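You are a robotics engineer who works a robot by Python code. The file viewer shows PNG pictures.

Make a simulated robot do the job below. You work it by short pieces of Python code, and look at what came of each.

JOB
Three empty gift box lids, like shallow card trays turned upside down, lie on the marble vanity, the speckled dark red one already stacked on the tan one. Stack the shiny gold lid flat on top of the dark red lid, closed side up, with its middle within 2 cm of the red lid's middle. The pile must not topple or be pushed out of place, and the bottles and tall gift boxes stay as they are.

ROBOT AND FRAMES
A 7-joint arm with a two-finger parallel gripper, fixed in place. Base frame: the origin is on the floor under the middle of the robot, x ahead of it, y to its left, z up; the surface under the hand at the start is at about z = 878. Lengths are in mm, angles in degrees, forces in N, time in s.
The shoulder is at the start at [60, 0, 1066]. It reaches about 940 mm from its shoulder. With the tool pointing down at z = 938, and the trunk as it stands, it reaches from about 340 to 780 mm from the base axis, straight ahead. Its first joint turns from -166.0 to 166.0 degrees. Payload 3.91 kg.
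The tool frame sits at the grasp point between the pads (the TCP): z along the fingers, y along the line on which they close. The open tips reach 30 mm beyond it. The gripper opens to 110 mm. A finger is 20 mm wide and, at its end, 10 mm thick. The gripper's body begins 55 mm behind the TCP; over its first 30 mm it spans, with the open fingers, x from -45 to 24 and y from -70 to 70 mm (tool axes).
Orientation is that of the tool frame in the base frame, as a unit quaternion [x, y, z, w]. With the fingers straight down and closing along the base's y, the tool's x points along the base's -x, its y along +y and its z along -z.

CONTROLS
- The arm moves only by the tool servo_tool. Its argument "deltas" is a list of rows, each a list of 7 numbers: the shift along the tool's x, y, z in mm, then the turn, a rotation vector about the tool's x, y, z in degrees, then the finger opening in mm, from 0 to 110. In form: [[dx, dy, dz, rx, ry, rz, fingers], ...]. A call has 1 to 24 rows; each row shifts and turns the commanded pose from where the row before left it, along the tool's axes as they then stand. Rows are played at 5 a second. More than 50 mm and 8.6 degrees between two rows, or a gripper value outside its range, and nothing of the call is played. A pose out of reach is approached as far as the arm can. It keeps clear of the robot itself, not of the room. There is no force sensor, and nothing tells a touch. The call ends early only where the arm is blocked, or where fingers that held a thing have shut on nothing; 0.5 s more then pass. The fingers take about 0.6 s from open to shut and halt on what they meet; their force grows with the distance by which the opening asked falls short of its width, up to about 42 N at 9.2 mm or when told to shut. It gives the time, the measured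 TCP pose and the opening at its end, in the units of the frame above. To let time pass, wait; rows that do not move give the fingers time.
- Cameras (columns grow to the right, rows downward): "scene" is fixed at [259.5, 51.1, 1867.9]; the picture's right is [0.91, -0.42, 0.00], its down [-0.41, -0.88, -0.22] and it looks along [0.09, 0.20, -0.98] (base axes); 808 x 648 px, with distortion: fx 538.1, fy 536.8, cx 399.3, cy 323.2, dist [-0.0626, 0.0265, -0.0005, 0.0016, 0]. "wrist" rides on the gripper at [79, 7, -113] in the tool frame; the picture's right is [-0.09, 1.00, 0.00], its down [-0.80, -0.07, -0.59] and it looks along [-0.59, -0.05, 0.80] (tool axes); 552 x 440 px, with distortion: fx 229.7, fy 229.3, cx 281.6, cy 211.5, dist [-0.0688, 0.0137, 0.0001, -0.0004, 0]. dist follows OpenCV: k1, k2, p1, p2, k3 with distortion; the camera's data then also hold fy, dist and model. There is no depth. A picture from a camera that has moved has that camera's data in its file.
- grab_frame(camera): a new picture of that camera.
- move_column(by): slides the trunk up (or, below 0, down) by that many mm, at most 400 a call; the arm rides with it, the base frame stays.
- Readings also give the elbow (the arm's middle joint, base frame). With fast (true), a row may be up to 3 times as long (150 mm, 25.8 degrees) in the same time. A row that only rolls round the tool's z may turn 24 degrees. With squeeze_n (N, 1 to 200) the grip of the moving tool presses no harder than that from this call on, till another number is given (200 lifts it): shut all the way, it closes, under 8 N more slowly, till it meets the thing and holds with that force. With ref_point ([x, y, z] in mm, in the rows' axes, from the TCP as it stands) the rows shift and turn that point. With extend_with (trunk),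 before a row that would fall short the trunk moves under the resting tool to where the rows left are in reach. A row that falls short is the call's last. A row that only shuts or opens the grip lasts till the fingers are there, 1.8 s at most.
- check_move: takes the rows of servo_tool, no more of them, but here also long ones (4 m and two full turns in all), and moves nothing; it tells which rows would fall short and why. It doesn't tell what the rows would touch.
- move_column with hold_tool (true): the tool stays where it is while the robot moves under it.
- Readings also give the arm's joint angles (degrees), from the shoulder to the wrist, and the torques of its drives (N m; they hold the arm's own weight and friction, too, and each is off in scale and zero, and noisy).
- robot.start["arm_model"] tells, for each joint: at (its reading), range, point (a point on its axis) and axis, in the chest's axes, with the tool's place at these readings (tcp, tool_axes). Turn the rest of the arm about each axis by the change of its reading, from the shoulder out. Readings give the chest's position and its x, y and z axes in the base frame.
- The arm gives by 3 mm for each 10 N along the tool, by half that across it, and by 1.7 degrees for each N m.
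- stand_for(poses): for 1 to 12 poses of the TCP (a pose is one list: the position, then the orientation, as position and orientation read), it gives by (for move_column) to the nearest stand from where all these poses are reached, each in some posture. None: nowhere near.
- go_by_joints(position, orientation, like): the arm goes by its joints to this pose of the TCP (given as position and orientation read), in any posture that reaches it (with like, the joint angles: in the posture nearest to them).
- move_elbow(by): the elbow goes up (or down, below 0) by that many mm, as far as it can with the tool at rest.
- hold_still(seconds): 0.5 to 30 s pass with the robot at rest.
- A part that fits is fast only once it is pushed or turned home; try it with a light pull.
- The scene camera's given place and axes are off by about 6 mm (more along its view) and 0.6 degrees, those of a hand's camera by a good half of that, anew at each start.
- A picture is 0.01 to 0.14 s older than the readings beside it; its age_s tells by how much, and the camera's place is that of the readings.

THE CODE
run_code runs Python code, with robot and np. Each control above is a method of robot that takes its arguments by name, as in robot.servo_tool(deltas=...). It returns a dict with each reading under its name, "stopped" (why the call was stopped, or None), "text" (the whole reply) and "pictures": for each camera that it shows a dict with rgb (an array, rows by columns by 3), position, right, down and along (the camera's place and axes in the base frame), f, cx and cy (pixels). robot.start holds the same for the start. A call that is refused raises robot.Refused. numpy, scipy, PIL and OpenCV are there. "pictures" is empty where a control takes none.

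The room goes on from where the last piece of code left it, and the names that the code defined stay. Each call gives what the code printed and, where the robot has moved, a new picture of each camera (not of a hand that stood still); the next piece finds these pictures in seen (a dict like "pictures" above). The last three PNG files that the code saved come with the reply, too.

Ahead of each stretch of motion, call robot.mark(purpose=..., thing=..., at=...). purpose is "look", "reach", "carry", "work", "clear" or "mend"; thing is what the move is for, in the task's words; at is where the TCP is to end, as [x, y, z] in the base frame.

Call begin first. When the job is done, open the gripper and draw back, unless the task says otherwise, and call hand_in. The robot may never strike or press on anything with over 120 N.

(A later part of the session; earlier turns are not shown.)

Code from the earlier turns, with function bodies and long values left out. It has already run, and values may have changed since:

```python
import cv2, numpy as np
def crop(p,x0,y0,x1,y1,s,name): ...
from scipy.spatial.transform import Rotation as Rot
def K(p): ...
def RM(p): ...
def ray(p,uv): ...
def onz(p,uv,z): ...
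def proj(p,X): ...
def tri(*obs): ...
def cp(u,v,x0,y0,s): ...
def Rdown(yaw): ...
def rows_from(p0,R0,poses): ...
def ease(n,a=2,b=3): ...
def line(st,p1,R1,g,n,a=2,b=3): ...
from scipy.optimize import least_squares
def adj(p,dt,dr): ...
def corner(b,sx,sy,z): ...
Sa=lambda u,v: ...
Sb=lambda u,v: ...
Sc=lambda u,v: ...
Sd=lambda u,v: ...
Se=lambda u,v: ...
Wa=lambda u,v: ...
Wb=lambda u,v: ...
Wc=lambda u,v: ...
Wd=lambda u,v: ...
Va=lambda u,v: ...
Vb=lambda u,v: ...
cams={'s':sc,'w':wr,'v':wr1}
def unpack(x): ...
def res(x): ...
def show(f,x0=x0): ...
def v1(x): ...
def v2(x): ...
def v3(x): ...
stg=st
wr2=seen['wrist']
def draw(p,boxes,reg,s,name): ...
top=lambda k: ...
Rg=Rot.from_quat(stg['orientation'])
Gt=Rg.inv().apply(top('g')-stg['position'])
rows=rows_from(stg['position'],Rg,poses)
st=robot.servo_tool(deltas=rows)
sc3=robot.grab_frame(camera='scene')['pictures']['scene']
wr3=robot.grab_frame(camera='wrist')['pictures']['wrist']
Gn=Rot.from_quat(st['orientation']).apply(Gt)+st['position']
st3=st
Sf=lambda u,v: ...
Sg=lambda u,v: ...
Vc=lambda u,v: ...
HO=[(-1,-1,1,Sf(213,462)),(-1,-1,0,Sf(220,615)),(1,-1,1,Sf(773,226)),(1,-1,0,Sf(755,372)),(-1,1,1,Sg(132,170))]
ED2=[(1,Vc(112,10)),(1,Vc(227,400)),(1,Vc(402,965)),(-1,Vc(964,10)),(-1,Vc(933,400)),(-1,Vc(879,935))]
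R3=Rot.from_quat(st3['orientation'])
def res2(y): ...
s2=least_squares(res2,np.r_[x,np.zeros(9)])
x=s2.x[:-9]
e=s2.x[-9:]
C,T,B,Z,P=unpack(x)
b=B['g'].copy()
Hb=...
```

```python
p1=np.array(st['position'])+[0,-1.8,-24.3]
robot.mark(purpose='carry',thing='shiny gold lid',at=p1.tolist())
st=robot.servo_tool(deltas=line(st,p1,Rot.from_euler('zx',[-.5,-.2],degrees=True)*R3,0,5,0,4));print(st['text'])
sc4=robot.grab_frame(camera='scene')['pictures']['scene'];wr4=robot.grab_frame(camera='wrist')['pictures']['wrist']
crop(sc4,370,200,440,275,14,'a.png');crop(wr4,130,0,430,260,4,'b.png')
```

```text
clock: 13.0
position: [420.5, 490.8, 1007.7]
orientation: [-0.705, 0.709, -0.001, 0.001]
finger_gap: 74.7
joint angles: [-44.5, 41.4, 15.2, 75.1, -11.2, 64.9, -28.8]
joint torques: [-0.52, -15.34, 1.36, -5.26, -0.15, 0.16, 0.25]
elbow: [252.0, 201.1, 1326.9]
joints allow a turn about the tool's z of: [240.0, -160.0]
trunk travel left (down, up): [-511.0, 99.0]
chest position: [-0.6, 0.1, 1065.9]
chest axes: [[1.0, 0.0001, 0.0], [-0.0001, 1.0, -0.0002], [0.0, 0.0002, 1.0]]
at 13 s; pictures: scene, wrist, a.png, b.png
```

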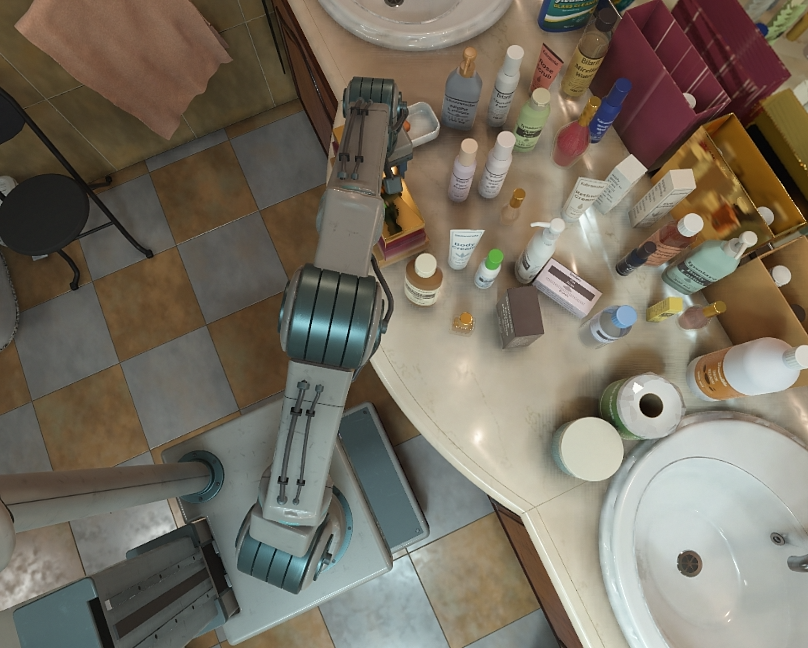

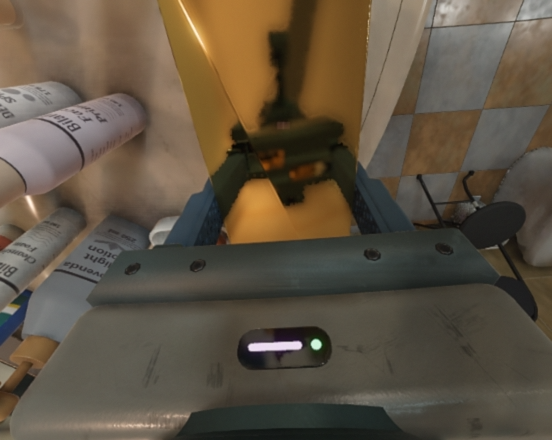

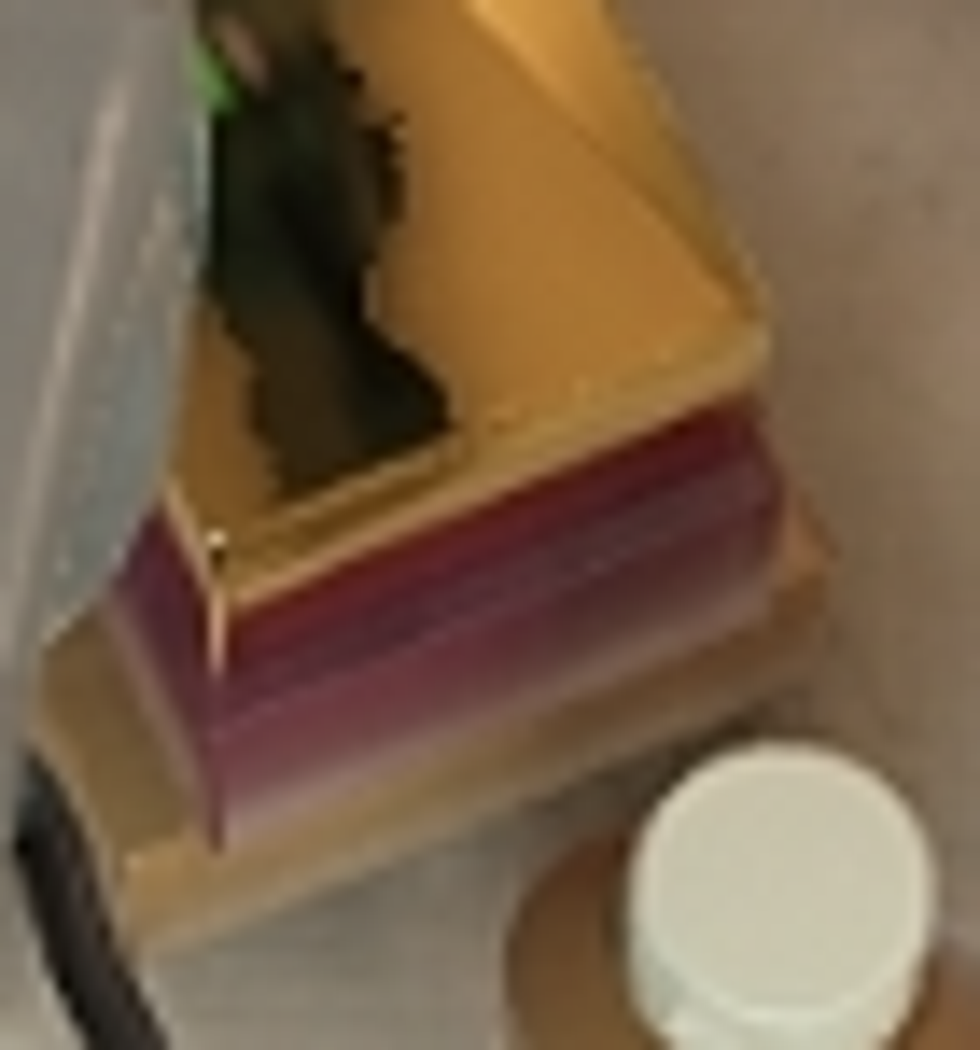

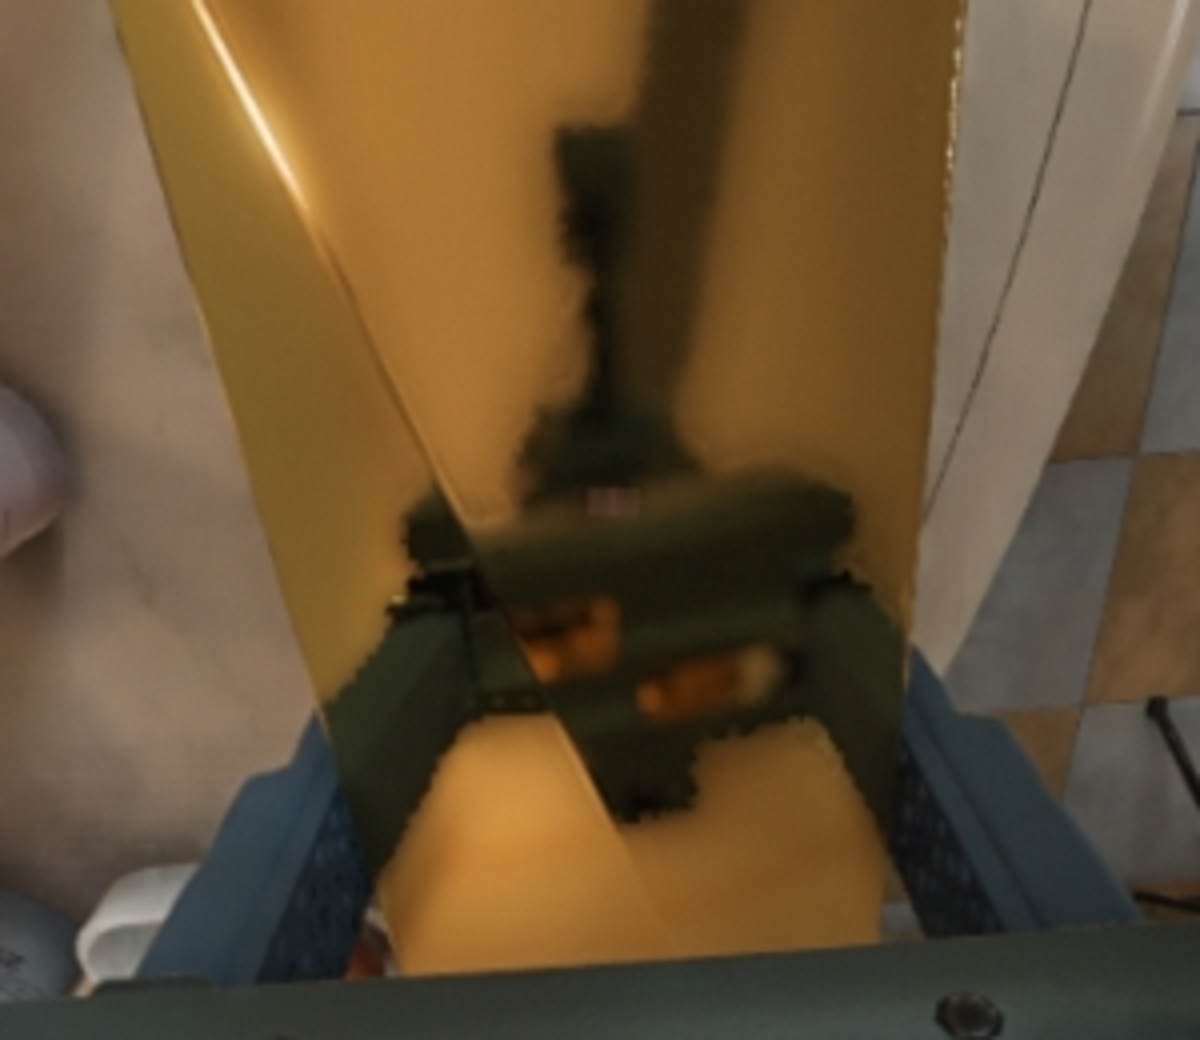

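```python
p0=np.array(st['position']);R0=Rot.from_quat(st['orientation'])
off=[(0,0,0),(0,0,12),(0,0,36),(0,-2,68),(0,-16,102),(0,-38,134),(0,-59,159),(0,-73,174),(0,-79,180)]
robot.mark(purpose='clear',thing='shiny gold lid',at=(p0+off[-1]).tolist())
st=robot.servo_tool(deltas=rows_from(p0,R0,[(p0+o,R0,105) for o in off]));print(st['text'])
sc5=robot.grab_frame(camera='scene')['pictures']['scene'];wr5=robot.grab_frame(camera='wrist')['pictures']['wrist']
bg=np.r_[B['r'][:3],B['g'][3:]];Gi=np.array([corner(bg,a,b,Z['r'][1]+bg[5]) for a,b in [(-1,-1),(1,-1),(1,1),(-1,1)]])
draw(wr5,[Gi,top('t')],(190,0,380,260),4,'a.png');draw(sc5,[Gi,top('r'),top('t')],(310,95,470,305),5,'b.png')
```

```text
clock: 15.5
position: [420.1, 409.9, 1186.5]
orientation: [-0.705, 0.709, -0.001, 0.001]
finger_gap: 104.9
joint angles: [-37.7, 25.5, 16.9, 72.0, -7.4, 83.5, -35.8]
joint torques: [-1.01, -14.07, 1.31, -6.14, 0.0, 0.09, 0.26]
elbow: [209.2, 129.1, 1395.4]
joints allow a turn about the tool's z of: [220.0, -170.0]
trunk travel left (down, up): [-511.0, 99.0]
chest position: [-0.5, 0.3, 1065.9]
chest axes: [[1.0, 0.0, -0.0001], [0.0, 1.0, -0.0004], [0.0001, 0.0004, 1.0]]
at 15 s; pictures: scene, wrist, a.png, b.png
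```

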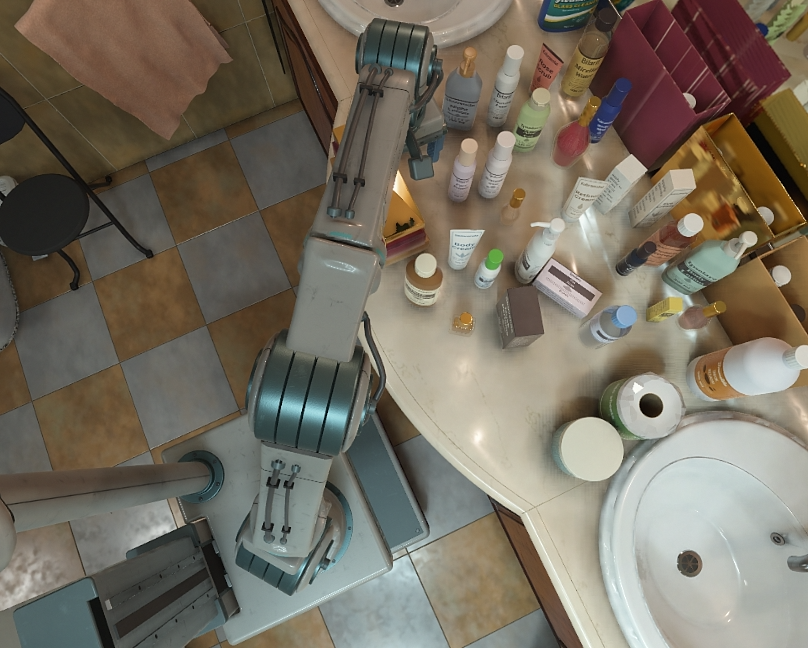

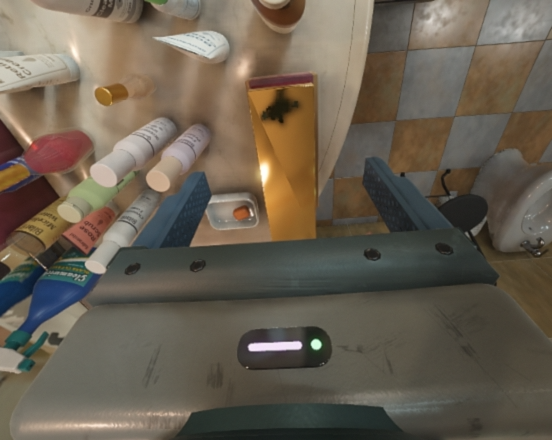

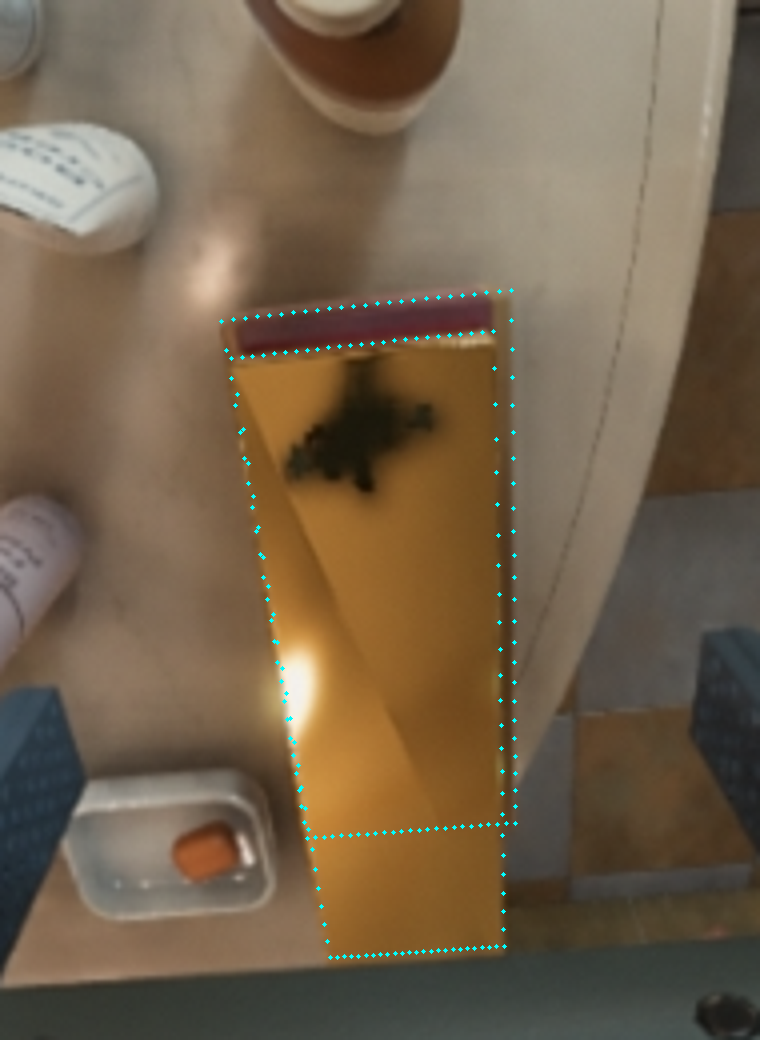

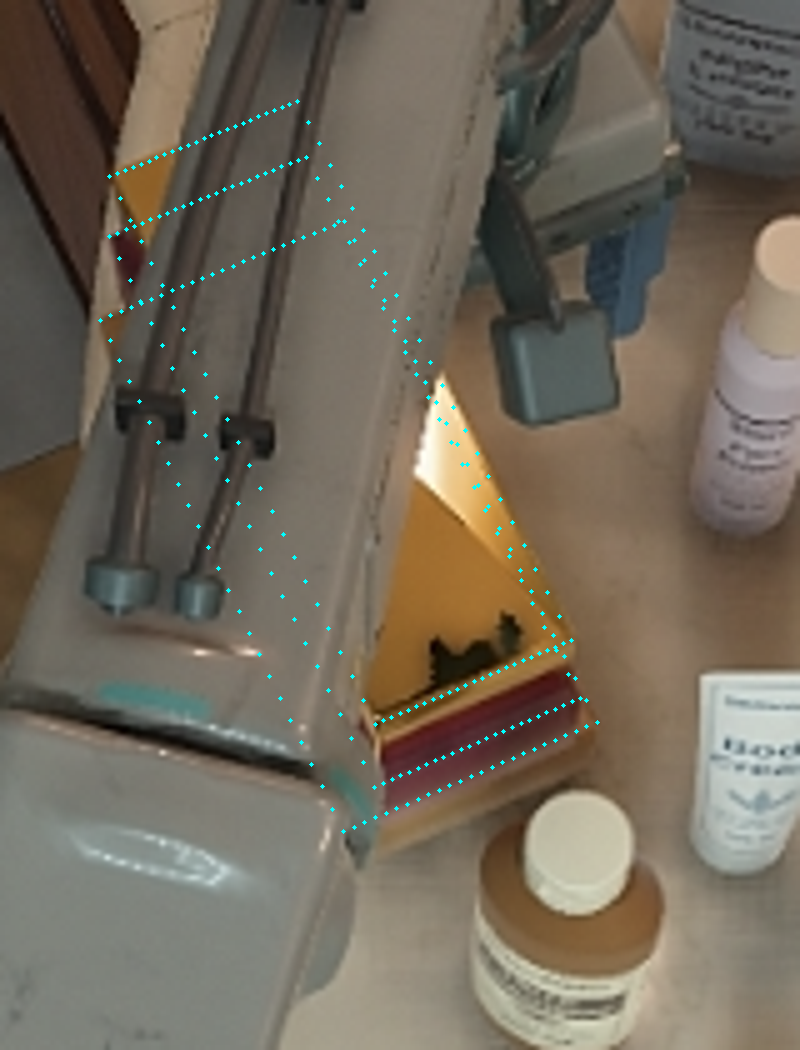

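Request:
hand_in()

```text
Handed in.
```

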